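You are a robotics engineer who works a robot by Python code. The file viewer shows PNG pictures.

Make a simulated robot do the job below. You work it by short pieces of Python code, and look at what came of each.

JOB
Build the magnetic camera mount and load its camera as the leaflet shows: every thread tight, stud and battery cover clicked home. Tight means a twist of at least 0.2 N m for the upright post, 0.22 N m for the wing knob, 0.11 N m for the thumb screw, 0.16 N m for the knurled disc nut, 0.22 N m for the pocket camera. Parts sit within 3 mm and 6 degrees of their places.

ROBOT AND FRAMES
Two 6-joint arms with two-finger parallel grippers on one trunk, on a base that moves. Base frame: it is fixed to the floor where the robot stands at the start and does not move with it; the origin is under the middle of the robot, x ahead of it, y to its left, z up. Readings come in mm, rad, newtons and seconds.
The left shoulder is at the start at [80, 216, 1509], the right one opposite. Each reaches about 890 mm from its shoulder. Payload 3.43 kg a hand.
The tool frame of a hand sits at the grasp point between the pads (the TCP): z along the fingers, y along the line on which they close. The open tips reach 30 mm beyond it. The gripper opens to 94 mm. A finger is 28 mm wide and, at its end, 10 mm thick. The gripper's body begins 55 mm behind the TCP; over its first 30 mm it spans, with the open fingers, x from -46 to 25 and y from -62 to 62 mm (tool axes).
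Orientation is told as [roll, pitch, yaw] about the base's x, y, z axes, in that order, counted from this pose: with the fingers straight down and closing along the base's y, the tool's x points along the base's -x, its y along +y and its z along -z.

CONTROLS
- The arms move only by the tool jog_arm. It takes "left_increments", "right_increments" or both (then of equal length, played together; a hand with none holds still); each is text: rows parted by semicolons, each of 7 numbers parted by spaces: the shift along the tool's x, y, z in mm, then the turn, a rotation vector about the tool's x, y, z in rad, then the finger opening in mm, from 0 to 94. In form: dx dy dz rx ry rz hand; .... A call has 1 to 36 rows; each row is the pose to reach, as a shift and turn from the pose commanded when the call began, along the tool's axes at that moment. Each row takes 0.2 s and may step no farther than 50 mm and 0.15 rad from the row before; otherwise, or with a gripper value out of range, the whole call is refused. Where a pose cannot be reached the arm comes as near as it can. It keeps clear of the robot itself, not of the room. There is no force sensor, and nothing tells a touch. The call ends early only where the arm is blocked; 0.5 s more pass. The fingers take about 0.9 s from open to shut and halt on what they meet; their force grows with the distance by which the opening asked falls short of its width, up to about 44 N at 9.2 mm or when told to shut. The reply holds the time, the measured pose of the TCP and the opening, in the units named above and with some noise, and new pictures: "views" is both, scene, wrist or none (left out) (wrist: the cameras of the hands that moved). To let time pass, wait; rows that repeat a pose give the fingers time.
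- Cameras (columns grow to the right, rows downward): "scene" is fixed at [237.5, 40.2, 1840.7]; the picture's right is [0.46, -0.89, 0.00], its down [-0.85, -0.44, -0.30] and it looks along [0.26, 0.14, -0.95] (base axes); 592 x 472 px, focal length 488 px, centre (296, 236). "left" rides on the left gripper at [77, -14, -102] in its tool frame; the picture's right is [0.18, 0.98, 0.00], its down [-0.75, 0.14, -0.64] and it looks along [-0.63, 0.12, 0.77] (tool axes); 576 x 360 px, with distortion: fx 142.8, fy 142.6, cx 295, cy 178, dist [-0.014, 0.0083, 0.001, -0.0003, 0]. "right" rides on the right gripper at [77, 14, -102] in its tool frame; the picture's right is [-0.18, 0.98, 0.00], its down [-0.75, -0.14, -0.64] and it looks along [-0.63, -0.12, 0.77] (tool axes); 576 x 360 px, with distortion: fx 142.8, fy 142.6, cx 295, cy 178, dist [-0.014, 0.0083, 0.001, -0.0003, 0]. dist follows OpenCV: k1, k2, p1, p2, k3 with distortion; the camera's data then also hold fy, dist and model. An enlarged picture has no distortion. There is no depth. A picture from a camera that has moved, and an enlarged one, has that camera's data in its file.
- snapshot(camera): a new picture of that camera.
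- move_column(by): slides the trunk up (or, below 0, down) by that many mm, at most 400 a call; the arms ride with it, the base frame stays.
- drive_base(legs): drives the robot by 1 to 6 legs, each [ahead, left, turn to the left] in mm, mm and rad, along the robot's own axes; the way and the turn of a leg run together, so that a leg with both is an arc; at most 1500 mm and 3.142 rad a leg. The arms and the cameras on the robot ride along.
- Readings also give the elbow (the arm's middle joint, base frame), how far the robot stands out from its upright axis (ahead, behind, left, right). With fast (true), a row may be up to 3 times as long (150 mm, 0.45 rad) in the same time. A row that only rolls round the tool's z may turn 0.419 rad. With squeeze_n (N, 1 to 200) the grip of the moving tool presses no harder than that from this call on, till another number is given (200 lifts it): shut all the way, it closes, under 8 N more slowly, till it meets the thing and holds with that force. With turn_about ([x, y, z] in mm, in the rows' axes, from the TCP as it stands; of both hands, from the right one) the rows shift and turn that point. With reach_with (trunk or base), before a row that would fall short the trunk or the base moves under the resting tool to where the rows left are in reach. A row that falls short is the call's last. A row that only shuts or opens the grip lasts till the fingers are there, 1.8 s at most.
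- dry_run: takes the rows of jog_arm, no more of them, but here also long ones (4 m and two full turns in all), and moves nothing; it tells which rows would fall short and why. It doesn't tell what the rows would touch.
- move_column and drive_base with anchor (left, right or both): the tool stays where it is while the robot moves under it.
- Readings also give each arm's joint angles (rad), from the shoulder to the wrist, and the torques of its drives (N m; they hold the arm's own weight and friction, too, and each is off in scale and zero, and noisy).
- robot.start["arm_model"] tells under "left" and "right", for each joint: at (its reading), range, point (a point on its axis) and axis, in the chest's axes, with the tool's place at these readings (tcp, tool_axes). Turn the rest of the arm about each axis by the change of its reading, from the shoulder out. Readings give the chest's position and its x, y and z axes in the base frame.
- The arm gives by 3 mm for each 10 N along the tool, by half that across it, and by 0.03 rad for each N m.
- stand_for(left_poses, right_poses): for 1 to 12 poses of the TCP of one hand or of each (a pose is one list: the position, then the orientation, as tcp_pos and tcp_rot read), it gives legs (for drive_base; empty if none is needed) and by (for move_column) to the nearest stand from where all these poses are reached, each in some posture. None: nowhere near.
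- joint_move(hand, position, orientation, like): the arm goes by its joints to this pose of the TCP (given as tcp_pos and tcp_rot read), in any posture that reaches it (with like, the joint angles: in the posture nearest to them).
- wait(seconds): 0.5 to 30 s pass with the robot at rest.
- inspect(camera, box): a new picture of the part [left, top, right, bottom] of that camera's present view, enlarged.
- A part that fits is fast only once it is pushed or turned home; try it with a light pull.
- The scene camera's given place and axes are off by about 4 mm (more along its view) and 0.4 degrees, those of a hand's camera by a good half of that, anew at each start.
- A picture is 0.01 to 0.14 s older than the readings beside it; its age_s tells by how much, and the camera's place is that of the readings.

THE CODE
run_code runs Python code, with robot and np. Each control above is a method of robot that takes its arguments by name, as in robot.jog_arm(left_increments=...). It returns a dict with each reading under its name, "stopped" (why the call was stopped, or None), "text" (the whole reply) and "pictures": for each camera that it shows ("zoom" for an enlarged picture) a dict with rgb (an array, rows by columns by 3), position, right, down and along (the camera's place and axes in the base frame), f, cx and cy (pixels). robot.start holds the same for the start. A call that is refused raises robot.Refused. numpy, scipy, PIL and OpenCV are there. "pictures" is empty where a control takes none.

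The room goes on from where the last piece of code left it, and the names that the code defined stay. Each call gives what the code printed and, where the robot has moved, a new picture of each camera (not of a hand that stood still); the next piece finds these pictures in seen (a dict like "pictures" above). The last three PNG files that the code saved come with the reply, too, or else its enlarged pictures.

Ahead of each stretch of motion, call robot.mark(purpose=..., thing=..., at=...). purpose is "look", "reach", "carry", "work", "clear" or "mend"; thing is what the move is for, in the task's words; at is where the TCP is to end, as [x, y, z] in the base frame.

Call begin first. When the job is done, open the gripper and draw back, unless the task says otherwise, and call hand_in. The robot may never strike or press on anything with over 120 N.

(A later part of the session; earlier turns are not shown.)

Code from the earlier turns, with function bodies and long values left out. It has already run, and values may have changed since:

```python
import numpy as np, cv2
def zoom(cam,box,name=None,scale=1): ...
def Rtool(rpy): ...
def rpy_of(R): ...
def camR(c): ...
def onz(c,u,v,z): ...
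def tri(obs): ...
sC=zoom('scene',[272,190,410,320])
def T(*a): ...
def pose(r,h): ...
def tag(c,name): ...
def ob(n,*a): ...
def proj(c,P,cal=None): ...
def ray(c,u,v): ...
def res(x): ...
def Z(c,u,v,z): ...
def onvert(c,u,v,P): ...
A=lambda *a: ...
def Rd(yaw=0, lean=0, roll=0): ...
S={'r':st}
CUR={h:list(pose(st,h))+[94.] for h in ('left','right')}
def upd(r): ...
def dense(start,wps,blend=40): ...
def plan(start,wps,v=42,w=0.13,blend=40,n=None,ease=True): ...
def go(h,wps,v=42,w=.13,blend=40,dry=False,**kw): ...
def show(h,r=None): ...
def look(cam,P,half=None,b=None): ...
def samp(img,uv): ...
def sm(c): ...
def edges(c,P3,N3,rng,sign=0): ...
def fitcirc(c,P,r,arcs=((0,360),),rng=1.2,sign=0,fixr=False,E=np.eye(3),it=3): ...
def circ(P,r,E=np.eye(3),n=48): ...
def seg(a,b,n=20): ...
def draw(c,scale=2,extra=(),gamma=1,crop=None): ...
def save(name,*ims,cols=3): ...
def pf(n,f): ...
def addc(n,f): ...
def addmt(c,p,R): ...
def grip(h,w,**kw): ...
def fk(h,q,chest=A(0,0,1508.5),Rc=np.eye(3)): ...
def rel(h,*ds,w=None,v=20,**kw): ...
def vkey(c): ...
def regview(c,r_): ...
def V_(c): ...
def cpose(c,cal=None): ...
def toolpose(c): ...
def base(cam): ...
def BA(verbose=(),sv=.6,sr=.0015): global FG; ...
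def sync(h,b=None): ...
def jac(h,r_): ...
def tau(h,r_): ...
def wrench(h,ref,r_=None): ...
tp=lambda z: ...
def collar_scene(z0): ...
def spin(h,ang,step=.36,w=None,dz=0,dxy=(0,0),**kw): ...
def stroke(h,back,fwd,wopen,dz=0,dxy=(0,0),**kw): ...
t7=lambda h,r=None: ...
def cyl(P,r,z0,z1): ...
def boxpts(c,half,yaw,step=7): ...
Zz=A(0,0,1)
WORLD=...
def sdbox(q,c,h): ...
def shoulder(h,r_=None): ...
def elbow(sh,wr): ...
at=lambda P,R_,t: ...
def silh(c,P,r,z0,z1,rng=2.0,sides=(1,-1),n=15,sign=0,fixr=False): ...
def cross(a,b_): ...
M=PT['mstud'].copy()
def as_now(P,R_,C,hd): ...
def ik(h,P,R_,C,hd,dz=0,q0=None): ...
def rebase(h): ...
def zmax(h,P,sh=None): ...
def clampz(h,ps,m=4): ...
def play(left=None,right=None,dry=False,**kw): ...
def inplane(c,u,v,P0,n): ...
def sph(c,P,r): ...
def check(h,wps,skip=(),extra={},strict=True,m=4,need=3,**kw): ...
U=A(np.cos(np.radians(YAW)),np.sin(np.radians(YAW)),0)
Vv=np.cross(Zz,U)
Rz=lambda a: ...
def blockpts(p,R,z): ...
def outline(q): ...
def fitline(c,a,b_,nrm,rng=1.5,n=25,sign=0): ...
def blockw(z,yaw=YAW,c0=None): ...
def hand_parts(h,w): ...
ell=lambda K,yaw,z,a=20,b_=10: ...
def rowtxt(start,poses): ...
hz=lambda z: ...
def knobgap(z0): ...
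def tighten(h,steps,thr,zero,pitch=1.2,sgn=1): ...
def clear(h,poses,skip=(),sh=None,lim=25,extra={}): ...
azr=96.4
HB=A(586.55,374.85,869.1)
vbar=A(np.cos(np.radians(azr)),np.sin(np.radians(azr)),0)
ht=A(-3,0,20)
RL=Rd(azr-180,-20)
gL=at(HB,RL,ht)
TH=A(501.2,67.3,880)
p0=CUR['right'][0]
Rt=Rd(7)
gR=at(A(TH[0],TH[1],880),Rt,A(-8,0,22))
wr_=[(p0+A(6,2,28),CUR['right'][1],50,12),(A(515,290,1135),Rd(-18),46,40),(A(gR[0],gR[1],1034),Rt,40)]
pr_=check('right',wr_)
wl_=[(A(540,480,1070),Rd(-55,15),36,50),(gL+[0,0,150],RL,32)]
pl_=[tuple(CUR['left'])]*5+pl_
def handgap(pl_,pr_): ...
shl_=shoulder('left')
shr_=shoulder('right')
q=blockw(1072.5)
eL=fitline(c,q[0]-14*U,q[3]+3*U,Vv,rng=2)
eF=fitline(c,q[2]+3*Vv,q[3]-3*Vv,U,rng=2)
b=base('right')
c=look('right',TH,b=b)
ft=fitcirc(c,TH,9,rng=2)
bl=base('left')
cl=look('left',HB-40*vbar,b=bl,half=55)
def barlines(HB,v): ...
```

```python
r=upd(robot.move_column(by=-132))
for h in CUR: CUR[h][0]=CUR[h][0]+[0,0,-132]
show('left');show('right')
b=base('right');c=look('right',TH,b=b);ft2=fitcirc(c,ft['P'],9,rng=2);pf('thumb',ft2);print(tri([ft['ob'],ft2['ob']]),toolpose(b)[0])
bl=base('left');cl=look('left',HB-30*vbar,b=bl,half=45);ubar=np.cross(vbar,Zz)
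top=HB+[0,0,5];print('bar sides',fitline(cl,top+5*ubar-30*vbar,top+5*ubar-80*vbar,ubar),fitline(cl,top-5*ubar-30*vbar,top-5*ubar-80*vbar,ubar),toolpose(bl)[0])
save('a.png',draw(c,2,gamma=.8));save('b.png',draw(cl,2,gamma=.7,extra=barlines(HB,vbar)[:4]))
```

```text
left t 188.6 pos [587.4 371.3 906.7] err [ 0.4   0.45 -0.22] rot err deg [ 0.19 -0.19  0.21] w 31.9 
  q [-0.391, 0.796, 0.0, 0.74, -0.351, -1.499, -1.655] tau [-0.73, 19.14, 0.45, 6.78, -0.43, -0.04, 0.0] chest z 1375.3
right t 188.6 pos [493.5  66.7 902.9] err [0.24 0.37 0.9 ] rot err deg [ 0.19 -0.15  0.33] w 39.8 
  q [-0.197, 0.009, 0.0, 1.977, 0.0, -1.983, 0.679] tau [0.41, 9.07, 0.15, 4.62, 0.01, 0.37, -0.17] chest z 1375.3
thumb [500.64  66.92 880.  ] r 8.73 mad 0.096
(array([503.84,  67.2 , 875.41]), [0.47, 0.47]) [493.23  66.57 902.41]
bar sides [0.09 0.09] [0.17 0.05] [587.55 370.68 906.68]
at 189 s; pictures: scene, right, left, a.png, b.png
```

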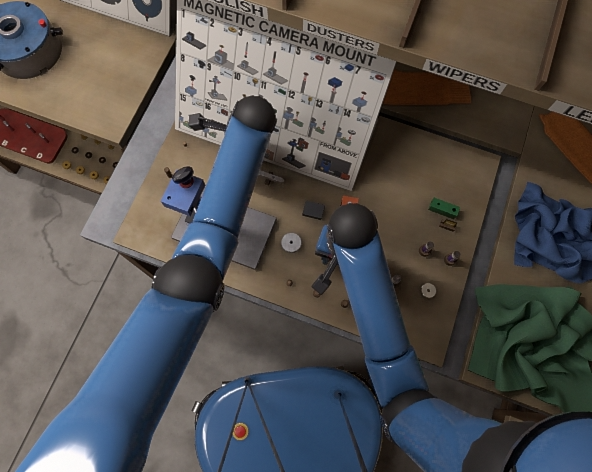

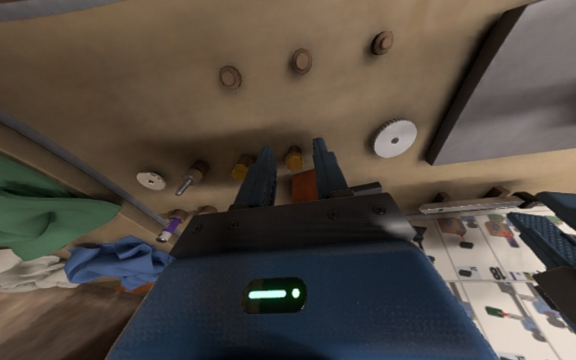

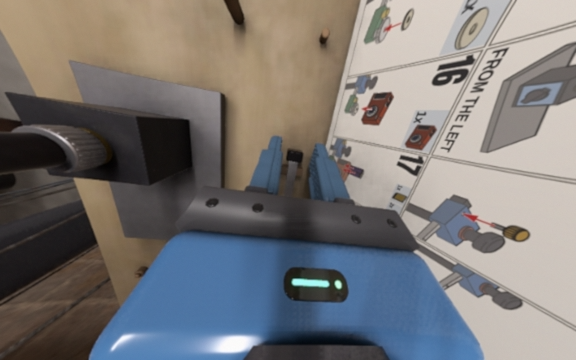

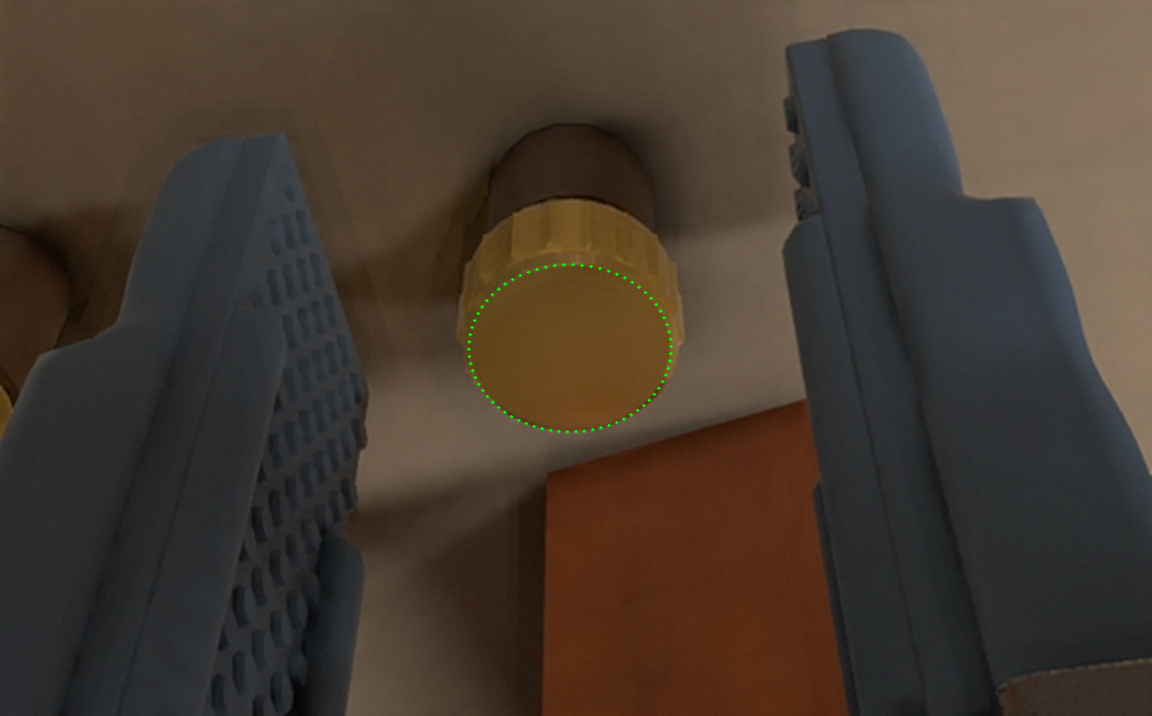

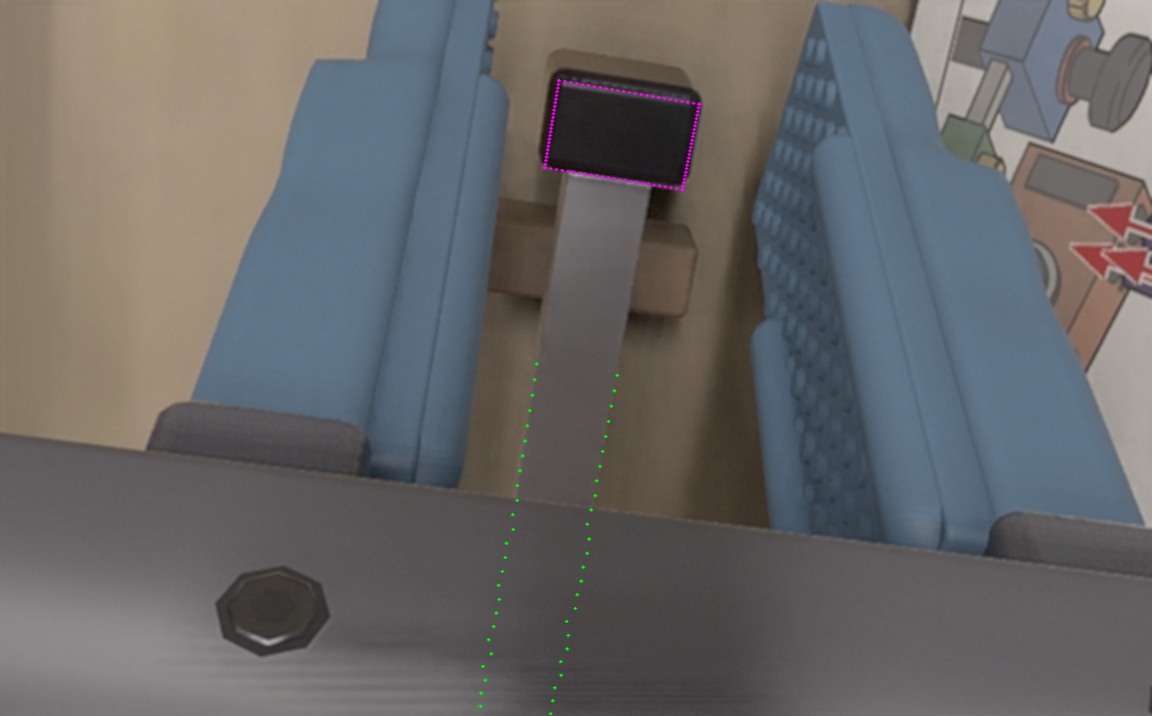

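```python
fsc=fitcirc(sC,A(501.3,67.3,878),8.6,rng=1.2,arcs=((-120,90),));pf('scene thumb',fsc)
tt=tri([fsc['ob'],ft2['ob'],ft['ob']]);print(tt)
c['ov']=[];fh=fitcirc(c,np.r_[tt[0][:2],851.5],8,arcs=((130,240),),rng=1.5);pf('holder foot',fh)
print('head lower rim z',onvert(c,568,199,tt[0]-9.7*A(1,.1,0)))
```

```text
scene thumb [501.85  67.46 878.  ] r 8.5 mad 0.06
(array([502.48,  67.33, 877.58]), [0.51, 0.53, 0.74])
holder foot [501.45  67.   851.5 ] r 7.88 mad 0.042
head lower rim z [492.84  67.21 867.52]
at 189 s; pictures: none, as the robot has not moved
```

```python
sync('left',cl);sync('right',c)
TH=A(501.9,67.1,878);gR=at(TH,Rt,A(-8,0,21.3));gL=at(HB,RL,ht)
play(left=plan(CUR['left'],[(gL,RL,28)],v=9),right=plan(CUR['right'],[(gR,Rt,32)],v=2))
play(left=[(gL,RL,0)],right=[(gR,Rt,0)],squeeze_n=200);show('left');show('right')
b=base('right');p,R=toolpose(b);c=look('right',TH,b=b);ft3=fitcirc(c,TH,8.8,rng=1.2,arcs=((-40,50),(140,230)));Tt=(ft3['P']-p)@R;print('thumb top in tool',Tt,ft3['r'])
bl=base('left');pL,RLm=toolpose(bl);cl=look('left',HB-15*vbar,b=bl);print('head in tool',(HB-pL)@RLm,vbar@RLm)
save('a.png',draw(c,1,gamma=.8),draw(cl,1,gamma=.7,extra=barlines(HB,vbar)))
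```

```text
left sync [587.55 370.68 906.68] d [ 0.55 -0.18 -0.24] rot [ 0.18 -0.19  0.16]
right sync [493.23  66.57 902.41] d [-0.03  0.25  0.41] rot [ 0.13 -0.16  0.3 ]
left t 190.8 pos [587.4 371.5 888.8] err [ 0.4   0.65 -0.12] rot err deg [0.01 0.38 0.14] w 17.1 
  q [-0.389, 0.827, 0.0, 0.623, -0.351, -1.428, -1.632] tau [-0.7, 19.16, 0.39, 7.04, -0.37, -0.21, -0.05] chest z 1375.2
right t 190.8 pos [495.7  67.3 897.8] err [ 1.74  1.17 -1.5 ] rot err deg [ 0.06 -0.05 -0.18] w 17.7 
  q [-0.194, 0.007, 0.0, 1.967, 0.0, -1.972, 0.684] tau [0.61, 10.06, 0.32, 4.6, -0.05, 0.34, -0.18] chest z 1375.2
thumb top in tool [-6.61 -0.22 19.92] 9.34
head in tool [-3.16 -0.3  19.35] [0.94 0.   0.34]
at 191 s; pictures: scene, right, left, a.png
```

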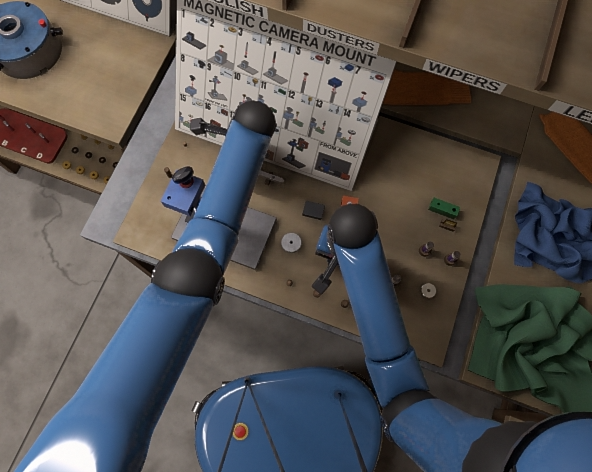

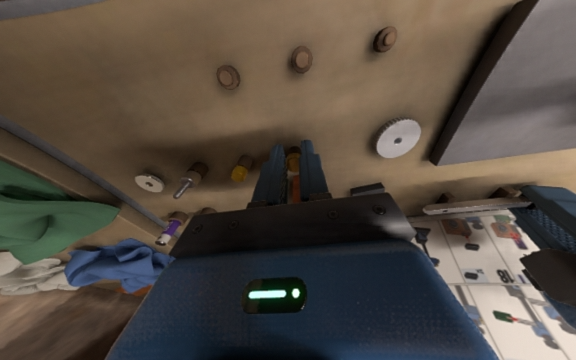

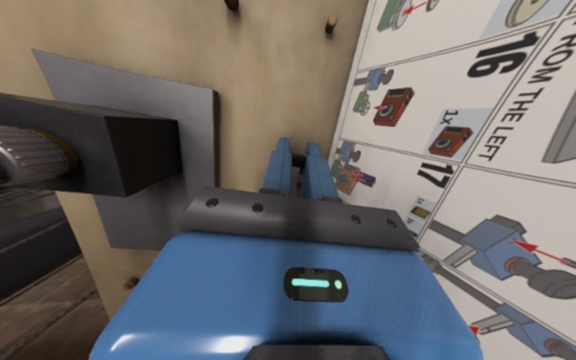

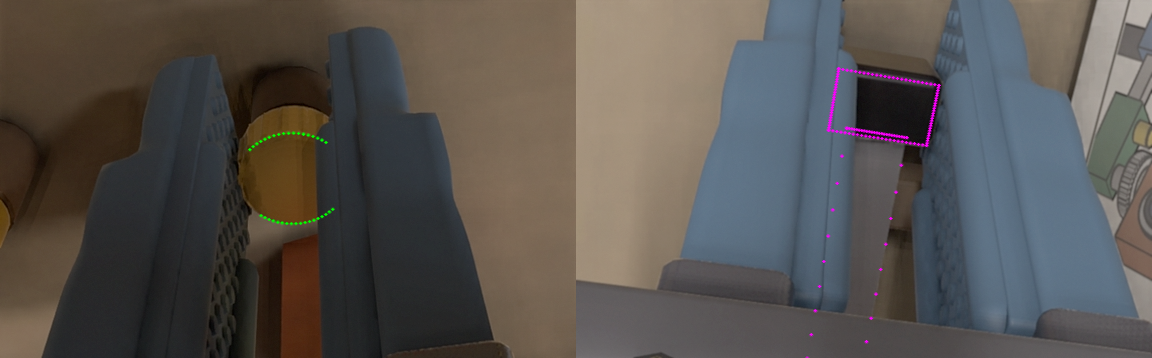

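```python
Hh=(HB-pL)@RLm;Hh[1]=0;vt=vbar@RLm;vt[1]=0;vt/=np.linalg.norm(vt)
Tt[1]=0
for k in ('bar','thumb'): WORLD.pop(k,None)
robot.mark(purpose='carry',thing='cross bar',at=[405,390,1077])
up=S['r']['trunk travel left (down, up)'][1];print(up)
r=upd(robot.move_column(by=up));rebase('left');rebase('right');show('left');show('right')
bl=base('left');pL,RLm=toolpose(bl);hb=pL+RLm@Hh;vb_=RLm@vt;print(hb,vb_)
b=base('right');c=look('right',hb-80*vb_,b=b,half=45);sb=base('scene');cs=look('scene',hb-80*vb_,b=sb)
save('a.png',draw(c,2,gamma=.8,extra=barlines(hb,vb_)));save('b.png',draw(cs,1,gamma=.8,extra=barlines(hb,vb_)))
```

```text
135.0
left t 193.1 pos [ 586.3  372.  1024.5] err [0. 0. 0.] rot err deg [0. 0. 0.] w 17.0 
  q [-0.389, 0.82, 0.0, 0.644, -0.353, -1.436, -1.635] tau [-0.55, 19.66, 0.44, 7.32, -0.42, -0.23, -0.06] chest z 1508.9
right t 193.1 pos [ 495.    66.3 1031.8] err [0. 0. 0.] rot err deg [0. 0. 0.] w 17.7 
  q [-0.195, 0.007, 0.0, 1.972, 0.0, -1.976, 0.684] tau [0.57, 10.49, 0.28, 5.02, 0.02, 0.14, -0.18] chest z 1508.9
[ 586.01  375.44 1005.08] [-0.11  0.99  0.  ]
at 193 s; pictures: scene, right, left, a.png, b.png
```

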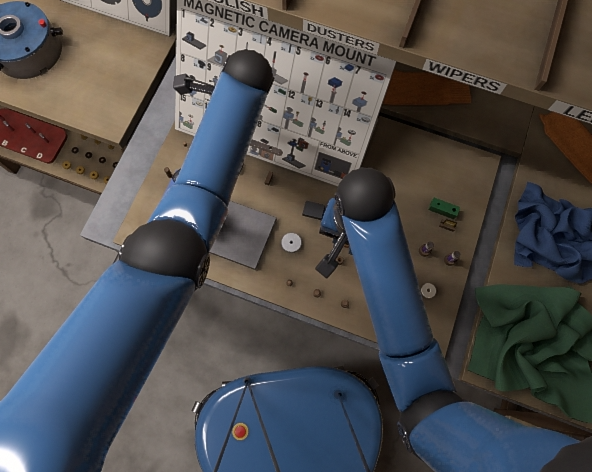

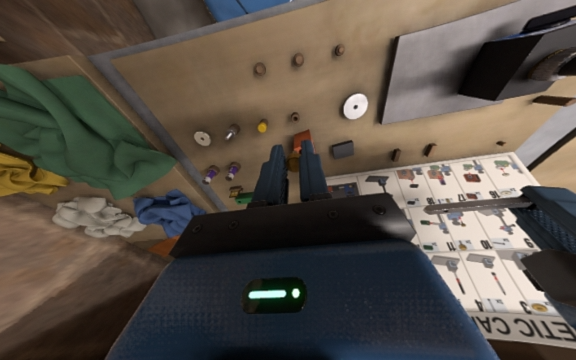

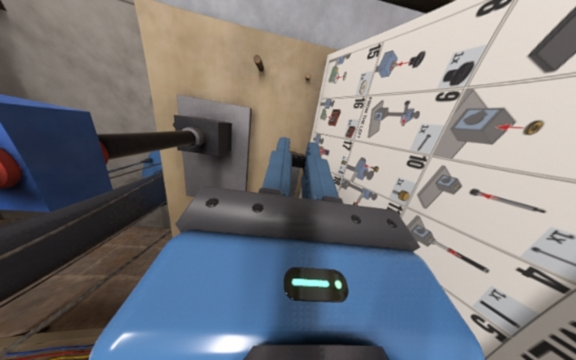

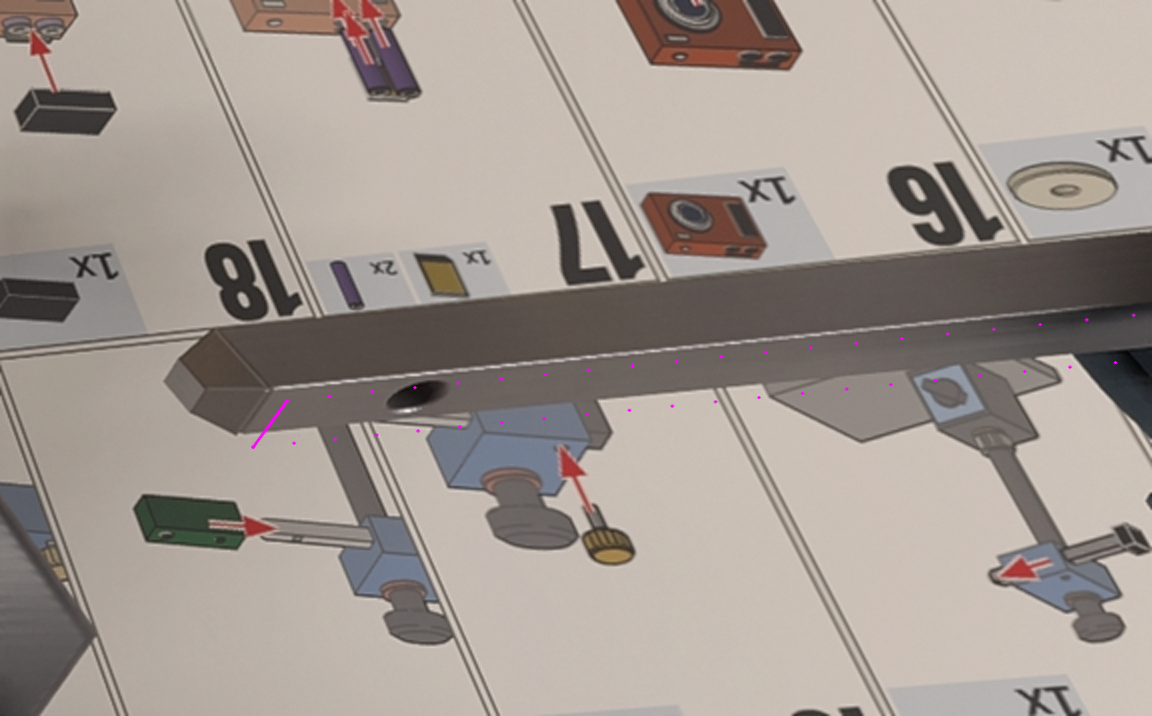

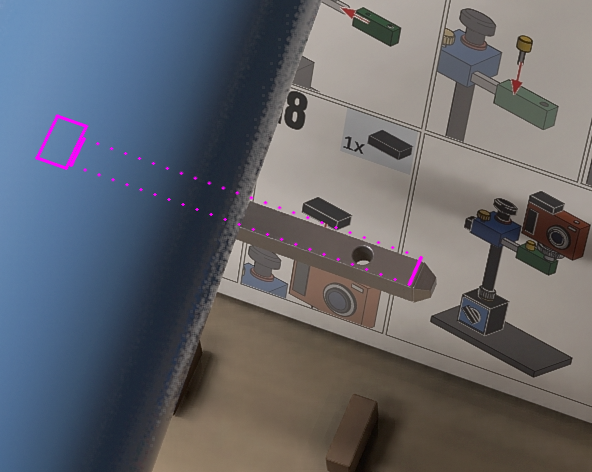

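```python
ub_=np.cross(vb_,Zz);ub_/=np.linalg.norm(ub_);wb_=np.cross(ub_,vb_)
e=lambda s,a,z:hb-s*vb_+a*ub_+z*wb_
print('right: top-front',fitline(c,e(20,-4.8,4.8),e(115,-4.8,4.8),Zz,rng=3,sign=0),'bottom-front',fitline(c,e(20,-4.8,-4.8),e(115,-4.8,-4.8),Zz,rng=3),'top-back',fitline(c,e(30,4.8,4.8),e(115,4.8,4.8),Zz,rng=3))
hs=fitcirc(cs,e(101.8,0,3.5),3.2,rng=1.5);pf('hole',hs)
th_=tri([hs['ob'],(c,417/2,395/2)]);print(th_,'in tool',(th_[0]-pL)@RLm,'vs',(e(101.8,0,5)-pL)@RLm, th_[0]-e(101.8,0,5))
```

```text
right: top-front [-1.91 -0.22] bottom-front [-2.14  0.18] top-back [-1.48 -0.07]
hole [ 597.35  273.39 1008.39] r 3.19 mad 0.033
(array([ 597.39,  273.53, 1008.11]), [0.1, 0.1]) in tool [-98.42  -0.33 -18.74] vs [-97.12  -0.02 -20.16] [-0.23 -0.77 -1.77]
at 193 s; pictures: none, as the robot has not moved
```

```python
Hh=Hh+A(-.1,-.5,-1.3)@RLm;Hh[1]=0
YB=6.35;Ub=A(np.cos(np.radians(YB)),np.sin(np.radians(YB)),0);Vb=np.cross(Zz,Ub)
E=np.r_[M[:2],1057.2]-38.1*Ub+24.8*Vb
lnb=-np.degrees(np.arctan2(vt[2],vt[0]));RI=Rd(YB-90,lnb);print(lnb,RI@vt,Vb)
ins=lambda s:at(E+(5+s)*Vb,RI,Hh)     # s: gap between the head and the block
sync('left',bl)
barx={'bar':[(Hh-vt*s,A(5.5,5,5.5)) for s in np.arange(10,124,8)]}
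wps=[(ins(150)+A(175,15,-15),RI,0,70),(ins(148)+A(15,0,0),RI,0,14),(ins(129),RI,0)]
ps=check('left',wps,extra=barx,v=38)
play(left=ps);show('left');ref=S['r']
bl=base('left');pL,RLm=toolpose(bl);hb=pL+RLm@Hh;vb_=RLm@vt;print('tip',hb-126.2*vb_,'E',E,vb_.round(4).tolist())
sb=base('scene');cs=look('scene',E+10*Vb,b=sb);b=base('right');c=look('right',E+10*Vb,b=b)
ex=barlines(hb,vb_)+outline(blockw(1072.5,YB))
save('a.png',draw(cs,2,gamma=.8,extra=ex))
```

```text
-19.99088217621293 [-0.11  0.99  0.  ] [-0.11  0.99  0.  ]
left sync [ 586.51  371.79 1024.33] d [ 0.21 -0.21 -0.17] rot [-0.06 -0.1   0.02]
clearance (43 rows): {('blue', 'bar'): (5.4, 42)}
every row is in reach
left t 195.8 pos [ 393.6  503.7 1075.9] err [ 0.43  0.3  -1.86] rot err deg [-0.17 -0.02 -0.12] w 17.0 
  q [-0.016, 0.368, 0.0, 1.59, -0.311, -1.782, -2.147] tau [-0.81, 14.36, 0.56, 7.08, -0.34, 0.04, 0.05] chest z 1508.9
tip [ 407.42  381.41 1055.61] E [ 407.64  373.36 1057.2 ] [-0.1094, 0.994, -0.0039]
at 196 s; pictures: scene, left, a.png
```

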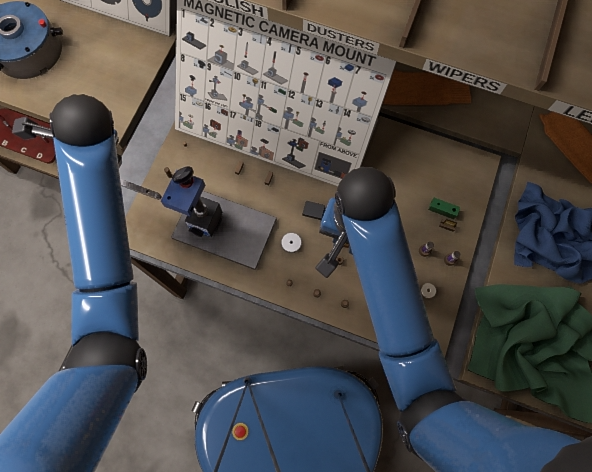

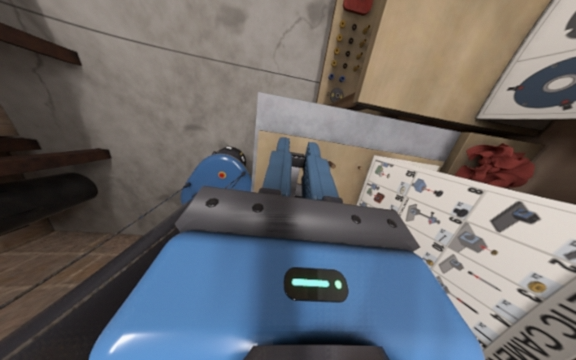

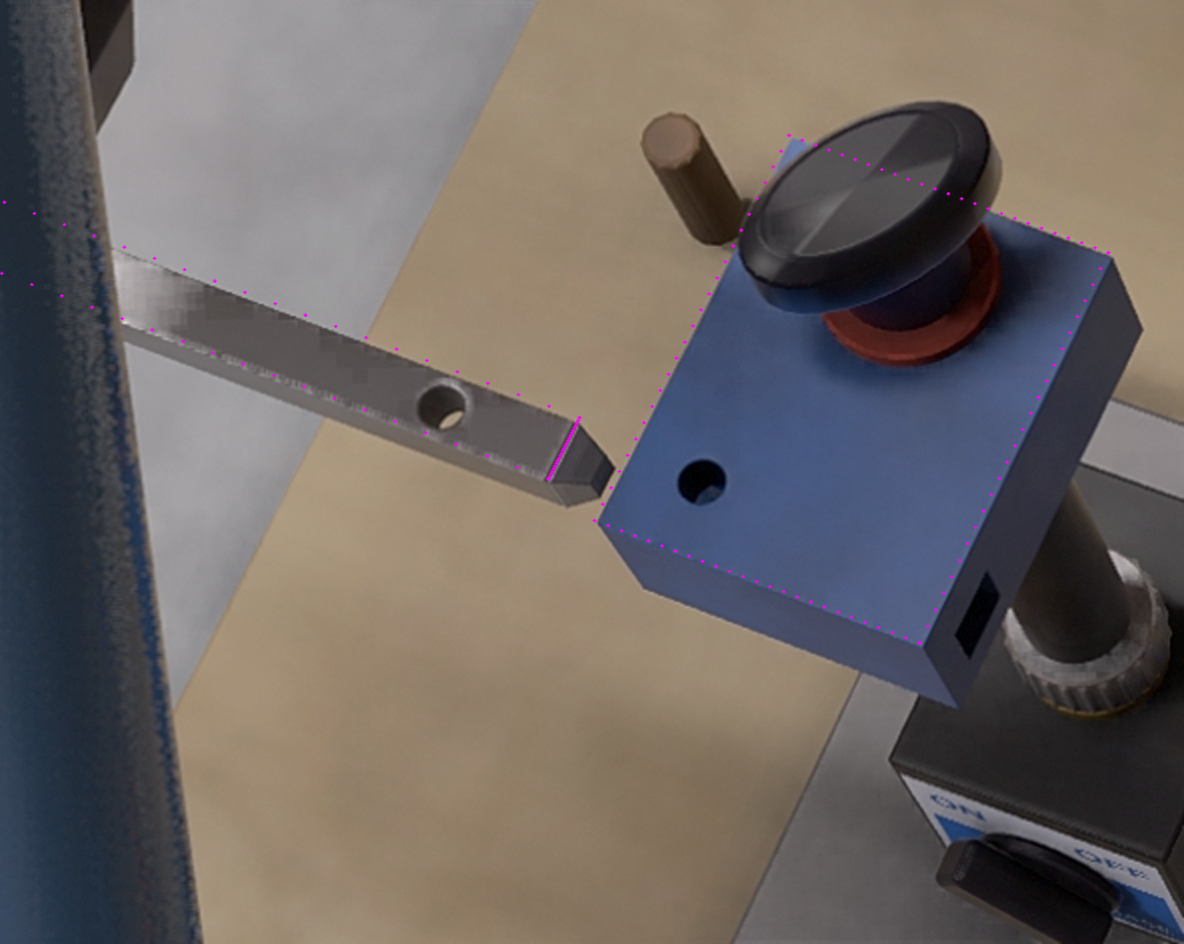

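```python
q=blockw(1071.0,YB)
print('block',fitline(cs,q[3]+4*Ub,q[3]+40*Ub,Vb),fitline(cs,q[2]+4*Ub,q[1]-4*Ub,Vb),fitline(cs,q[2]+3*Vb,q[3]-3*Vb,Ub))
E[2]=1056.3
sync('left',bl)
robot.mark(purpose='work',thing='cross bar',at=list(ins(12)))
go('left',[(ins(124),RI,0,0),(ins(98),RI,0)],v=7);show('left');print(wrench('left',ref))
sb=base('scene');cs=look('scene',E+10*Vb,b=sb);save('a.png',draw(cs,1,gamma=.8))
```

```text
block [ 0.09 -0.05] [-0.2  -0.06] [-0.03  0.04]
left sync [ 393.93  503.8  1075.69] d [ 0.77  0.4  -2.07] rot [-0.22 -0.06 -0.07]
left t 197.2 pos [ 396.6  473.8 1077.4] err [0.01 1.21 0.54] rot err deg [ 0.02 -0.16 -0.06] w 17.0 
  q [-0.077, 0.332, 0.0, 1.651, -0.326, -1.82, -2.1] tau [-0.7, 13.25, 0.51, 7.21, -0.3, -0.03, -0.04] chest z 1508.9
[-2.78 -1.22 -0.43  0.2  -0.45 -0.27]
at 197 s; pictures: scene, left, a.png
```

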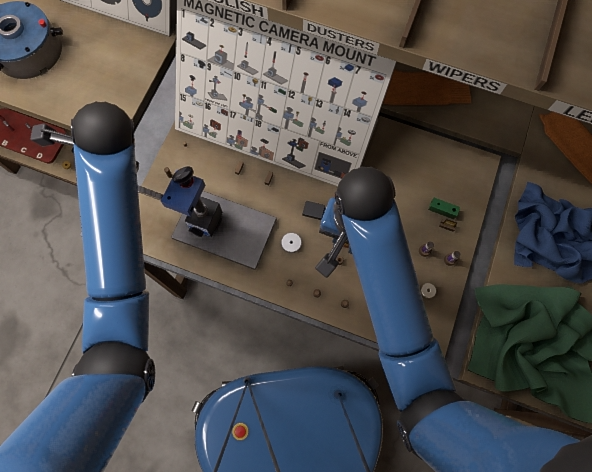

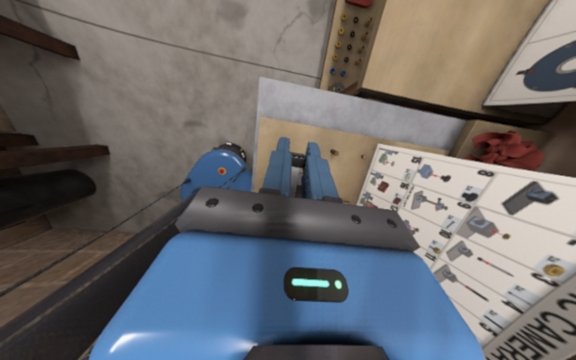

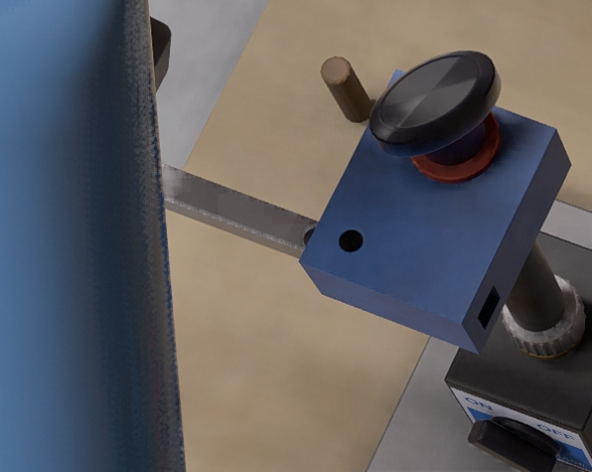

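```python
WORLD['blue']=boxpts(M*[1,1,0]-17.4*Ub+[0,0,1058.5],A(31.4,24.8,13),YB,3)
ps=check('left',[(ins(14),RI,0)],v=14,need=1,extra={})
play(left=ps);show('left');print(wrench('left',ref))
bl=base('left');pL,RLm=toolpose(bl);hb=pL+RLm@Hh;print('gap',(hb-E)@Vb-5)
cl=look('left',hb-10*Vb,b=bl);save('a.png',draw(cl,2,gamma=.7,extra=outline(blockw(1072,YB))))
```

```text
clearance (12 rows): {('knob', 'body'): (14.0, 10), ('blue', 'finger'): (1.7, 11), ('knob', 'finger'): (6.1, 11), ('washer2', 'finger'): (19.4, 11)}
every row is in reach
left t 199.0 pos [ 406.5  389.3 1078.4] err [0.61 0.2  1.54] rot err deg [ 0.02 -0.16 -0.18] w 17.0 
  q [-0.257, 0.26, 0.0, 1.756, -0.36, -1.906, -1.953] tau [-0.25, 12.58, 0.49, 7.4, -0.28, -0.06, -0.05] chest z 1508.9
[-5.21 -0.43 -0.66  0.06 -0.89 -0.43]
gap 14.176262717478576
at 199 s; pictures: scene, left, a.png
```

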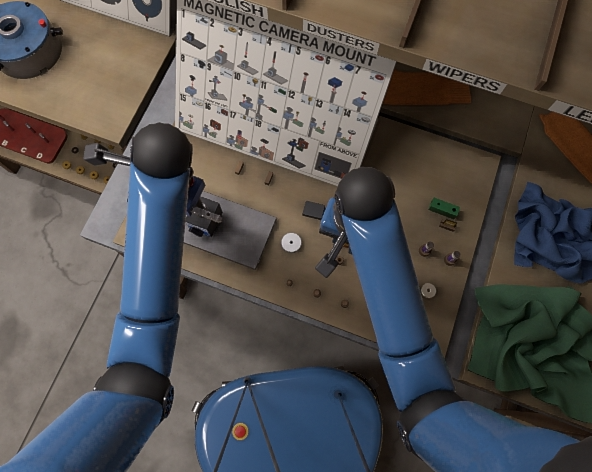

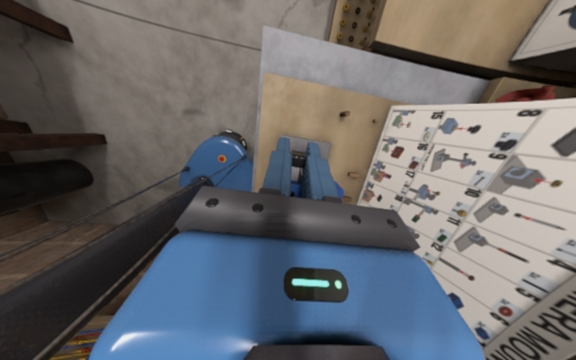

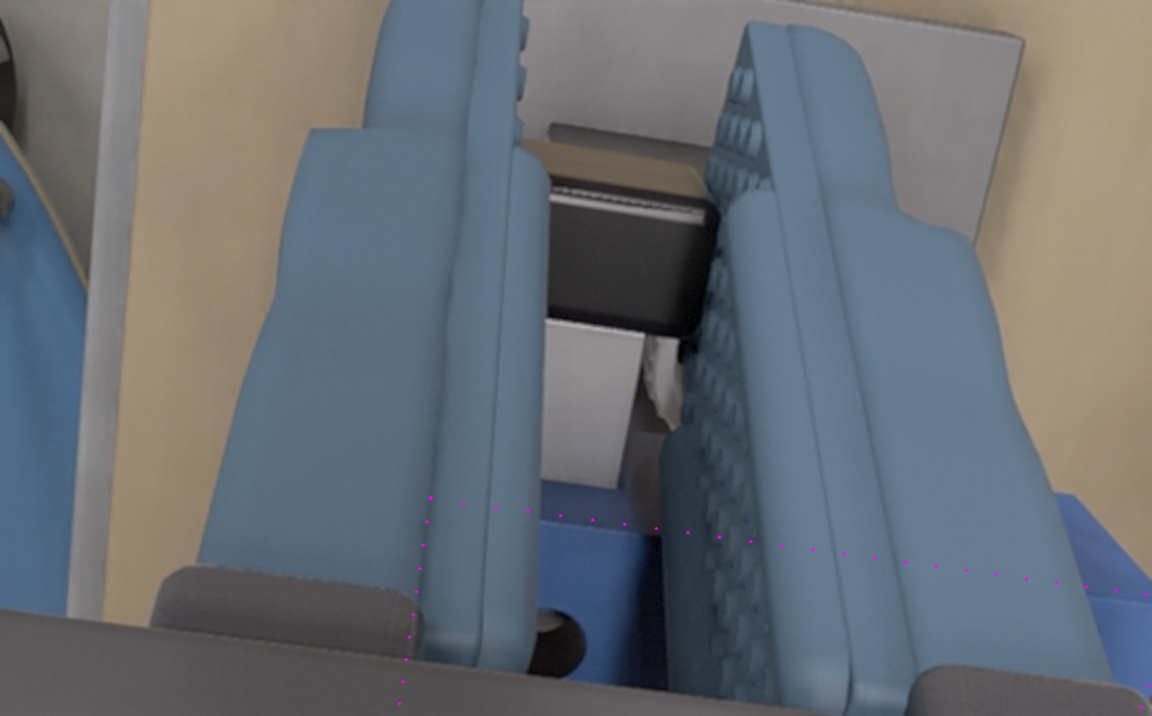

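```python
grip('left',25)
p0=CUR['left'][0]
go('left',[(p0+23.5*Vb,RI,25)],v=14)
r0=grip('left',3)
go('left',[(p0+(23.5-19.2)*Vb,RI,3)],v=6);show('left');print(wrench('left',r0),wrench('left',r0)[:3]@Vb)
bl=base('left');cl=look('left',E+8*Vb,b=bl);sb=base('scene');cs=look('scene',E-60*Vb,b=sb)
b=base('right');c=look('right',E-90*Vb,b=b,half=40)
hb0=E+5.3*Vb
save('a.png',draw(cl,1,gamma=.7,extra=barlines(hb0,Vb)),draw(c,1,gamma=.7,extra=barlines(hb0,Vb)));save('b.png',draw(cs,1,extra=barlines(hb0,Vb)))
```

```text
left t 203.2 pos [ 405.2  395.2 1078. ] err [-0.21  1.82  1.14] rot err deg [ 0.02 -0.16 -0.18] w 2.7 
  q [-0.244, 0.264, 0.0, 1.754, -0.358, -1.902, -1.963] tau [-2.57, 10.85, 0.53, 6.34, 0.46, -0.27, -0.01] chest z 1507.9
[ 0.71 -4.36 -1.77  0.08 -0.06 -0.02] -4.412710957313389
at 203 s; pictures: scene, left, a.png, b.png
```

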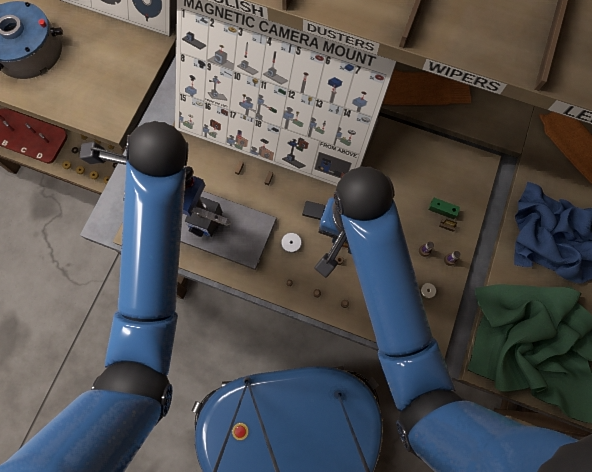

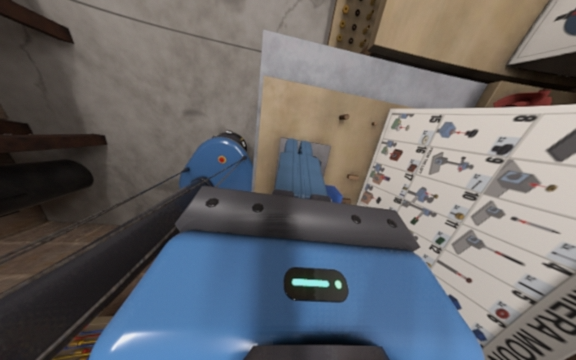

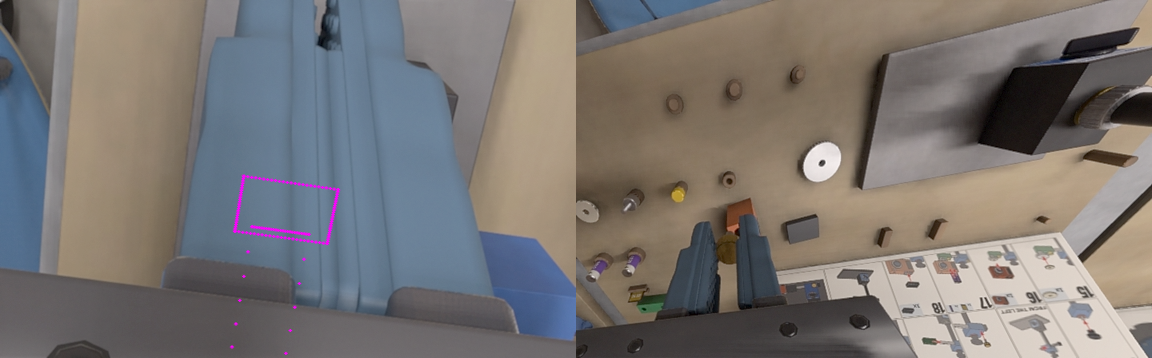

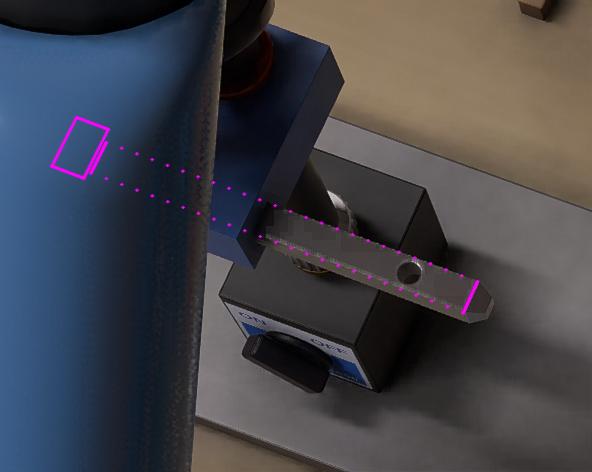

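```python
WORLD['bar']=np.concatenate([boxpts(hb0-65*Vb,A(5,61,5),YB,4),boxpts(hb0,A(8.5,5.5,8.5),YB,4)])
th=np.linspace(0,2*np.pi,72,endpoint=False)
ell=lambda K,yaw,z,a=20,b_=10:np.c_[a*np.cos(th),b_*np.sin(th),np.full(len(th),z)]@Rz(yaw).T+A(K[0],K[1],0)
WORLD['knob']=np.concatenate([ell(M,-24,z,20.3,10) for z in (1092,1097,1102)]+[ell(M,-24,1106,16.5,7.5),cyl(M,9.5,1076,1092)])
HT=np.r_[M[:2],1072]-38.2*Ub+14*Vb;print(HT)
Tp=A(Tt[0],0,46.5)
def kgap(yaw,w,off,ztcp=1108):
    R_=Rd(yaw);p_=at(np.r_[HT[:2],ztcp],R_,A(off,0,0));q=(WORLD['knob']-p_)@R_
    return min(sdbox(q,A(0,s*(w/2+5.5),0),A(14.3,5.5,30)).min() for s in (1,-1))
for off in (-6.6,-9):
    print(off,[(y,round(kgap(y,18,off),1),round(kgap(y,25,off),1)) for y in (70,60,50,40,-50,-60,-70,-80,-90)])
LV2=(A(375,490,1068),Rd(-15,50),10)
wl_=[(CUR['left'][0]+45*Vb,Rd(-75,-12),5,25),LV2]
pl_=check('left',wl_,need=-5)
Rh=Rd(44);scr={'screw':[(A(Tt[0],0,38),A(3,3,9))]}
wr_=[(A(385,190,1048),Rd(25),0,60),(A(352,322,1118),Rd(40),0,25),(at(HT+[0,0,10],Rh,Tp)+[-22,0,0],Rh,0,10),(at(HT+[0,0,5],Rh,Tp),Rh,0)]
pr_=clampz('right',plan(CUR['right'],wr_,v=36));clear('right',clampz('right',plan(CUR['right'],wr_,v=6)),extra=scr)
pr_=[tuple(CUR['right'])]*4+pr_
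handgap(pl_,pr_);play(left=pl_,right=pr_,dry=True);
```

```text
[ 408.73  362.61 1072.  ]
-6.6 [(70, np.float64(0.2), np.float64(-3.1)), (60, np.float64(-0.2), np.float64(-2.3)), (50, np.float64(1.1), np.float64(-0.2)), (40, np.float64(3.9), np.float64(3.7)), (-50, np.float64(6.4), np.float64(6.4)), (-60, np.float64(3.1), np.float64(3.0)), (-70, np.float64(0.2), np.float64(-0.8)), (-80, np.float64(-0.3), np.float64(-2.6)), (-90, np.float64(0.5), np.float64(-3.0))]
-9 [(70, np.float64(0.2), np.float64(-2.3)), (60, np.float64(0.8), np.float64(-0.7)), (50, np.float64(3.2), np.float64(2.2)), (40, np.float64(6.3), np.float64(6.1)), (-50, np.float64(8.8), np.float64(8.8)), (-60, np.float64(5.5), np.float64(5.4)), (-70, np.float64(2.3), np.float64(1.5)), (-80, np.float64(0.4), np.float64(-1.5)), (-90, np.float64(0.5), np.float64(-2.8))]
clearance (45 rows): {('blue', 'finger'): (9.7, 0), ('knob', 'finger'): (12.4, 0), ('knob', 'body'): (14.6, 0), ('bar', 'finger'): (2.6, 0)}
every row is in reach
clearance (66 rows): {('blue', 'finger'): (22.0, 65), ('blue', 'screw'): (5.0, 65), ('bar', 'screw'): (13.3, 65), ('knob', 'finger'): (7.6, 65), ('knob', 'screw'): (16.6, 65), ('washer2', 'finger'): (23.2, 65), ('washer2', 'screw'): (24.2, 65)}
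centre gaps [267, 292, 307, 318, 314, 296, 276, 257, 238, 221, 207, 196, 187, 170, 150, 141, 141]
every row is in reach
at 203 s; pictures: scene
```

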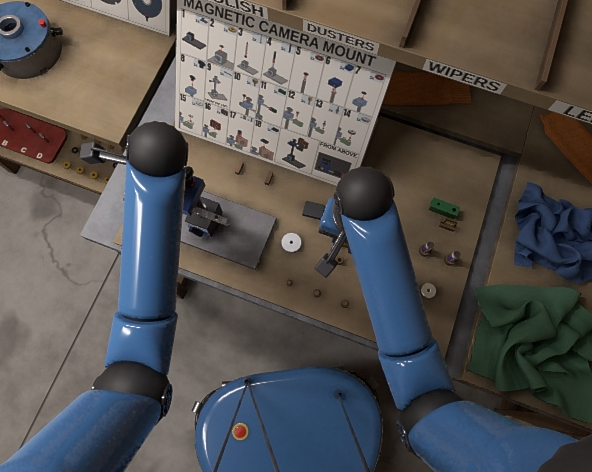

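```python
robot.mark(purpose='carry',thing='thumb screw',at=list(at(HT-[0,0,6],Rh,Tp)))
play(left=pl_,right=pr_);show('left');show('right');ref=S['r']
b=base('right');p,R=toolpose(b);tp_=p+R@Tp;print(tp_,HT)
c=look('right',HT+[0,0,10],b=b);bl=base('left');cl=look('left',HT+[0,0,12],b=bl)
ex=[circ(HT,3.3),circ(tp_,3),circ(p+R@Tt,9.3)]+outline(blockw(1072,YB))
save('a.png',draw(c,2,gamma=.7,extra=ex+[ell(M,-24,1101,20.3,10)]));save('b.png',draw(cl,2,gamma=.7,extra=ex))
```

```text
left t 207.1 pos [ 375.1  490.4 1069.5] err [0.1 0.4 1.5] rot err deg [-0.12 -0.17 -0.33] w 9.7 
  q [0.426, 0.187, 0.0, 1.632, 0.834, -1.531, -1.208] tau [-0.79, 11.27, 0.49, 7.26, 0.87, 0.08, -0.01] chest z 1507.2
right t 207.1 pos [ 403.6  357.3 1125.1] err [-0.38 -0.73  1.6 ] rot err deg [-0.2   0.12  0.12] w 17.7 
  q [-0.693, 0.665, 0.0, 1.29, 0.002, -1.958, 0.532] tau [-0.03, 21.84, 0.06, 4.64, -0.13, 0.21, -0.06] chest z 1507.2
[ 408.13  361.22 1078.29] [ 408.73  362.61 1072.  ]
at 207 s; pictures: scene, right, left, a.png, b.png
```

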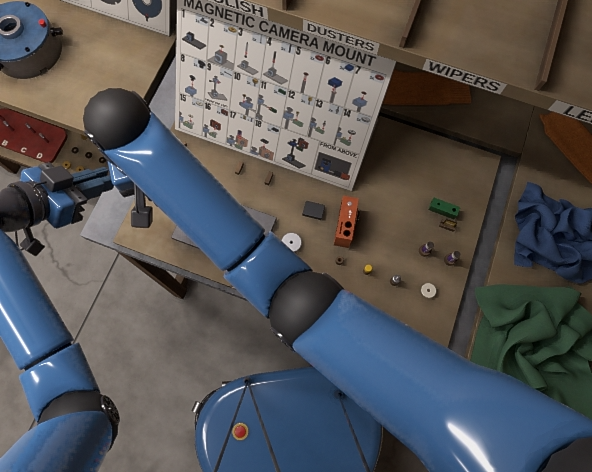

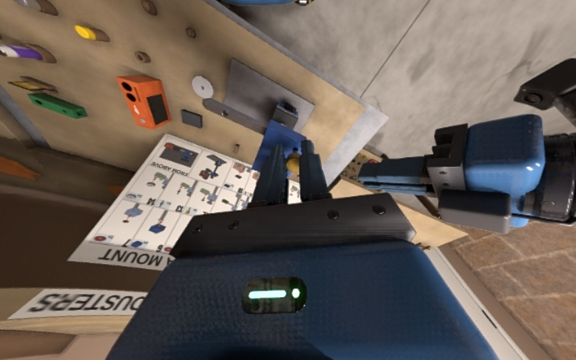

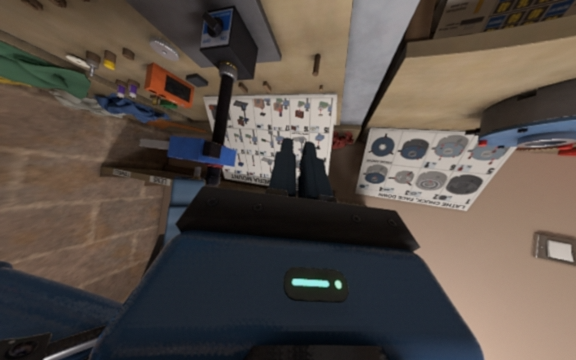

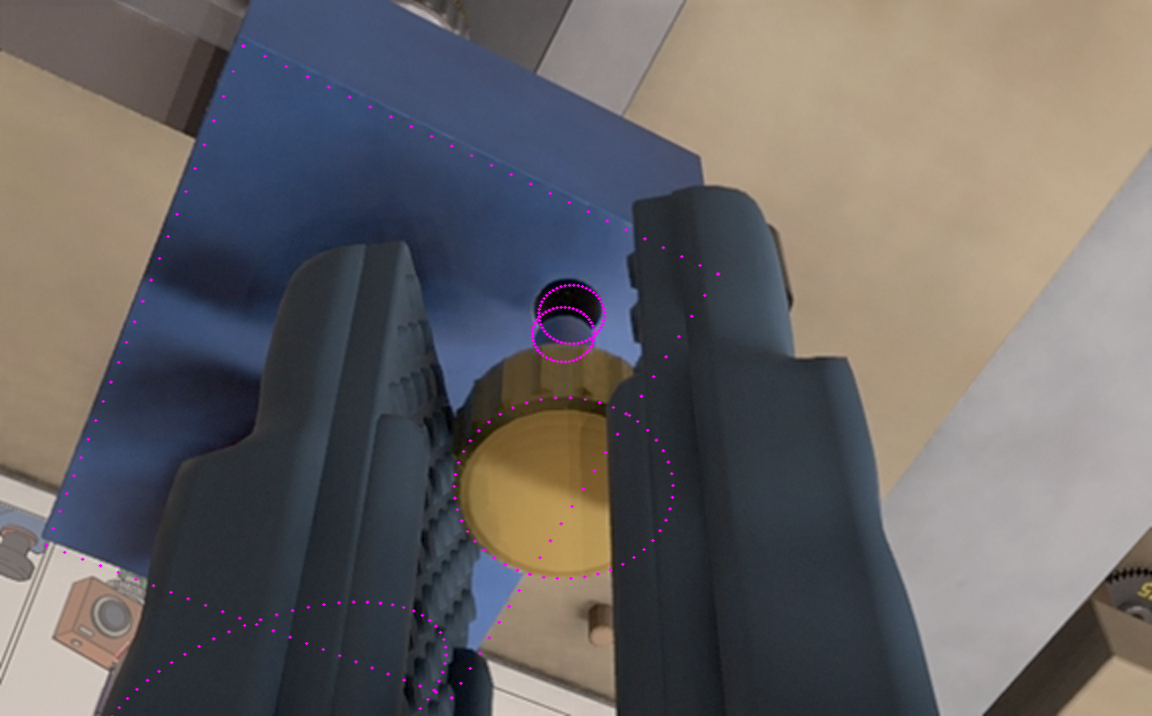

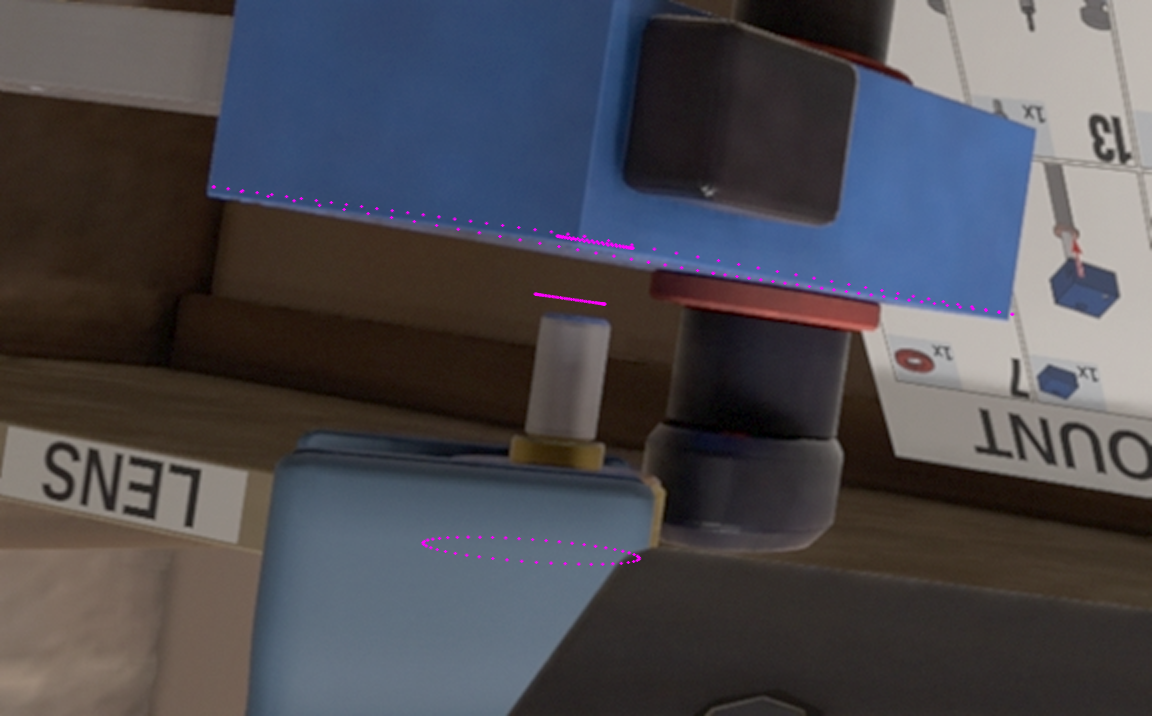

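```python
c['ov']=[];cl['ov']=[]
fh=fitcirc(c,HT+[-.5,-.5,0],3.3,arcs=((140,310),),rng=1.2,fixr=True);pf('hole',fh)
fhd=fitcirc(c,p+R@Tt,8.7,arcs=((-90,60),(215,270)),rng=1.0);pf('head',fhd);print((fhd['P']-p)@R)
sk=silh(cl,tp_,3,1082,1091,rng=1.5);print(sk)
q=blockw(1072.5,YB);o,_=cpose(cl);nn=np.r_[sk['n'],0]
ed=[fitline(cl,q[i]-[0,0,3],q[i]-[0,0,20],nn,rng=1.5)[0] for i in (2,3,0)];print('block edges',ed)
ny=R[:2,1]
gl=np.mean(ed)+sk['n']@HT[:2]-sk['d'];gr=ny@(fh['P']-p-R@A(0,0,45))[:2]
d=np.linalg.solve(np.array([sk['n'],ny]),[gl,gr]);print(gl,gr,d)
save('a.png',draw(c,1,gamma=.7),draw(cl,1,gamma=.7))
```

```text
hole [ 408.42  361.93 1072.  ] r 3.3 mad 0.018
head [ 408.78  361.39 1104.87] r 8.6 mad 0.031
[-7.09 -0.35 19.92]
{'n': array([0.68, 0.73]), 'd': np.float64(543.5014487860357), 'off': 0.84, 'r': 3.07}
block edges [np.float64(-0.35), np.float64(1.32), np.float64(-0.38)]
0.783523946368291 0.3115177820658529 [0.34 0.76]
at 207 s; pictures: a.png
```

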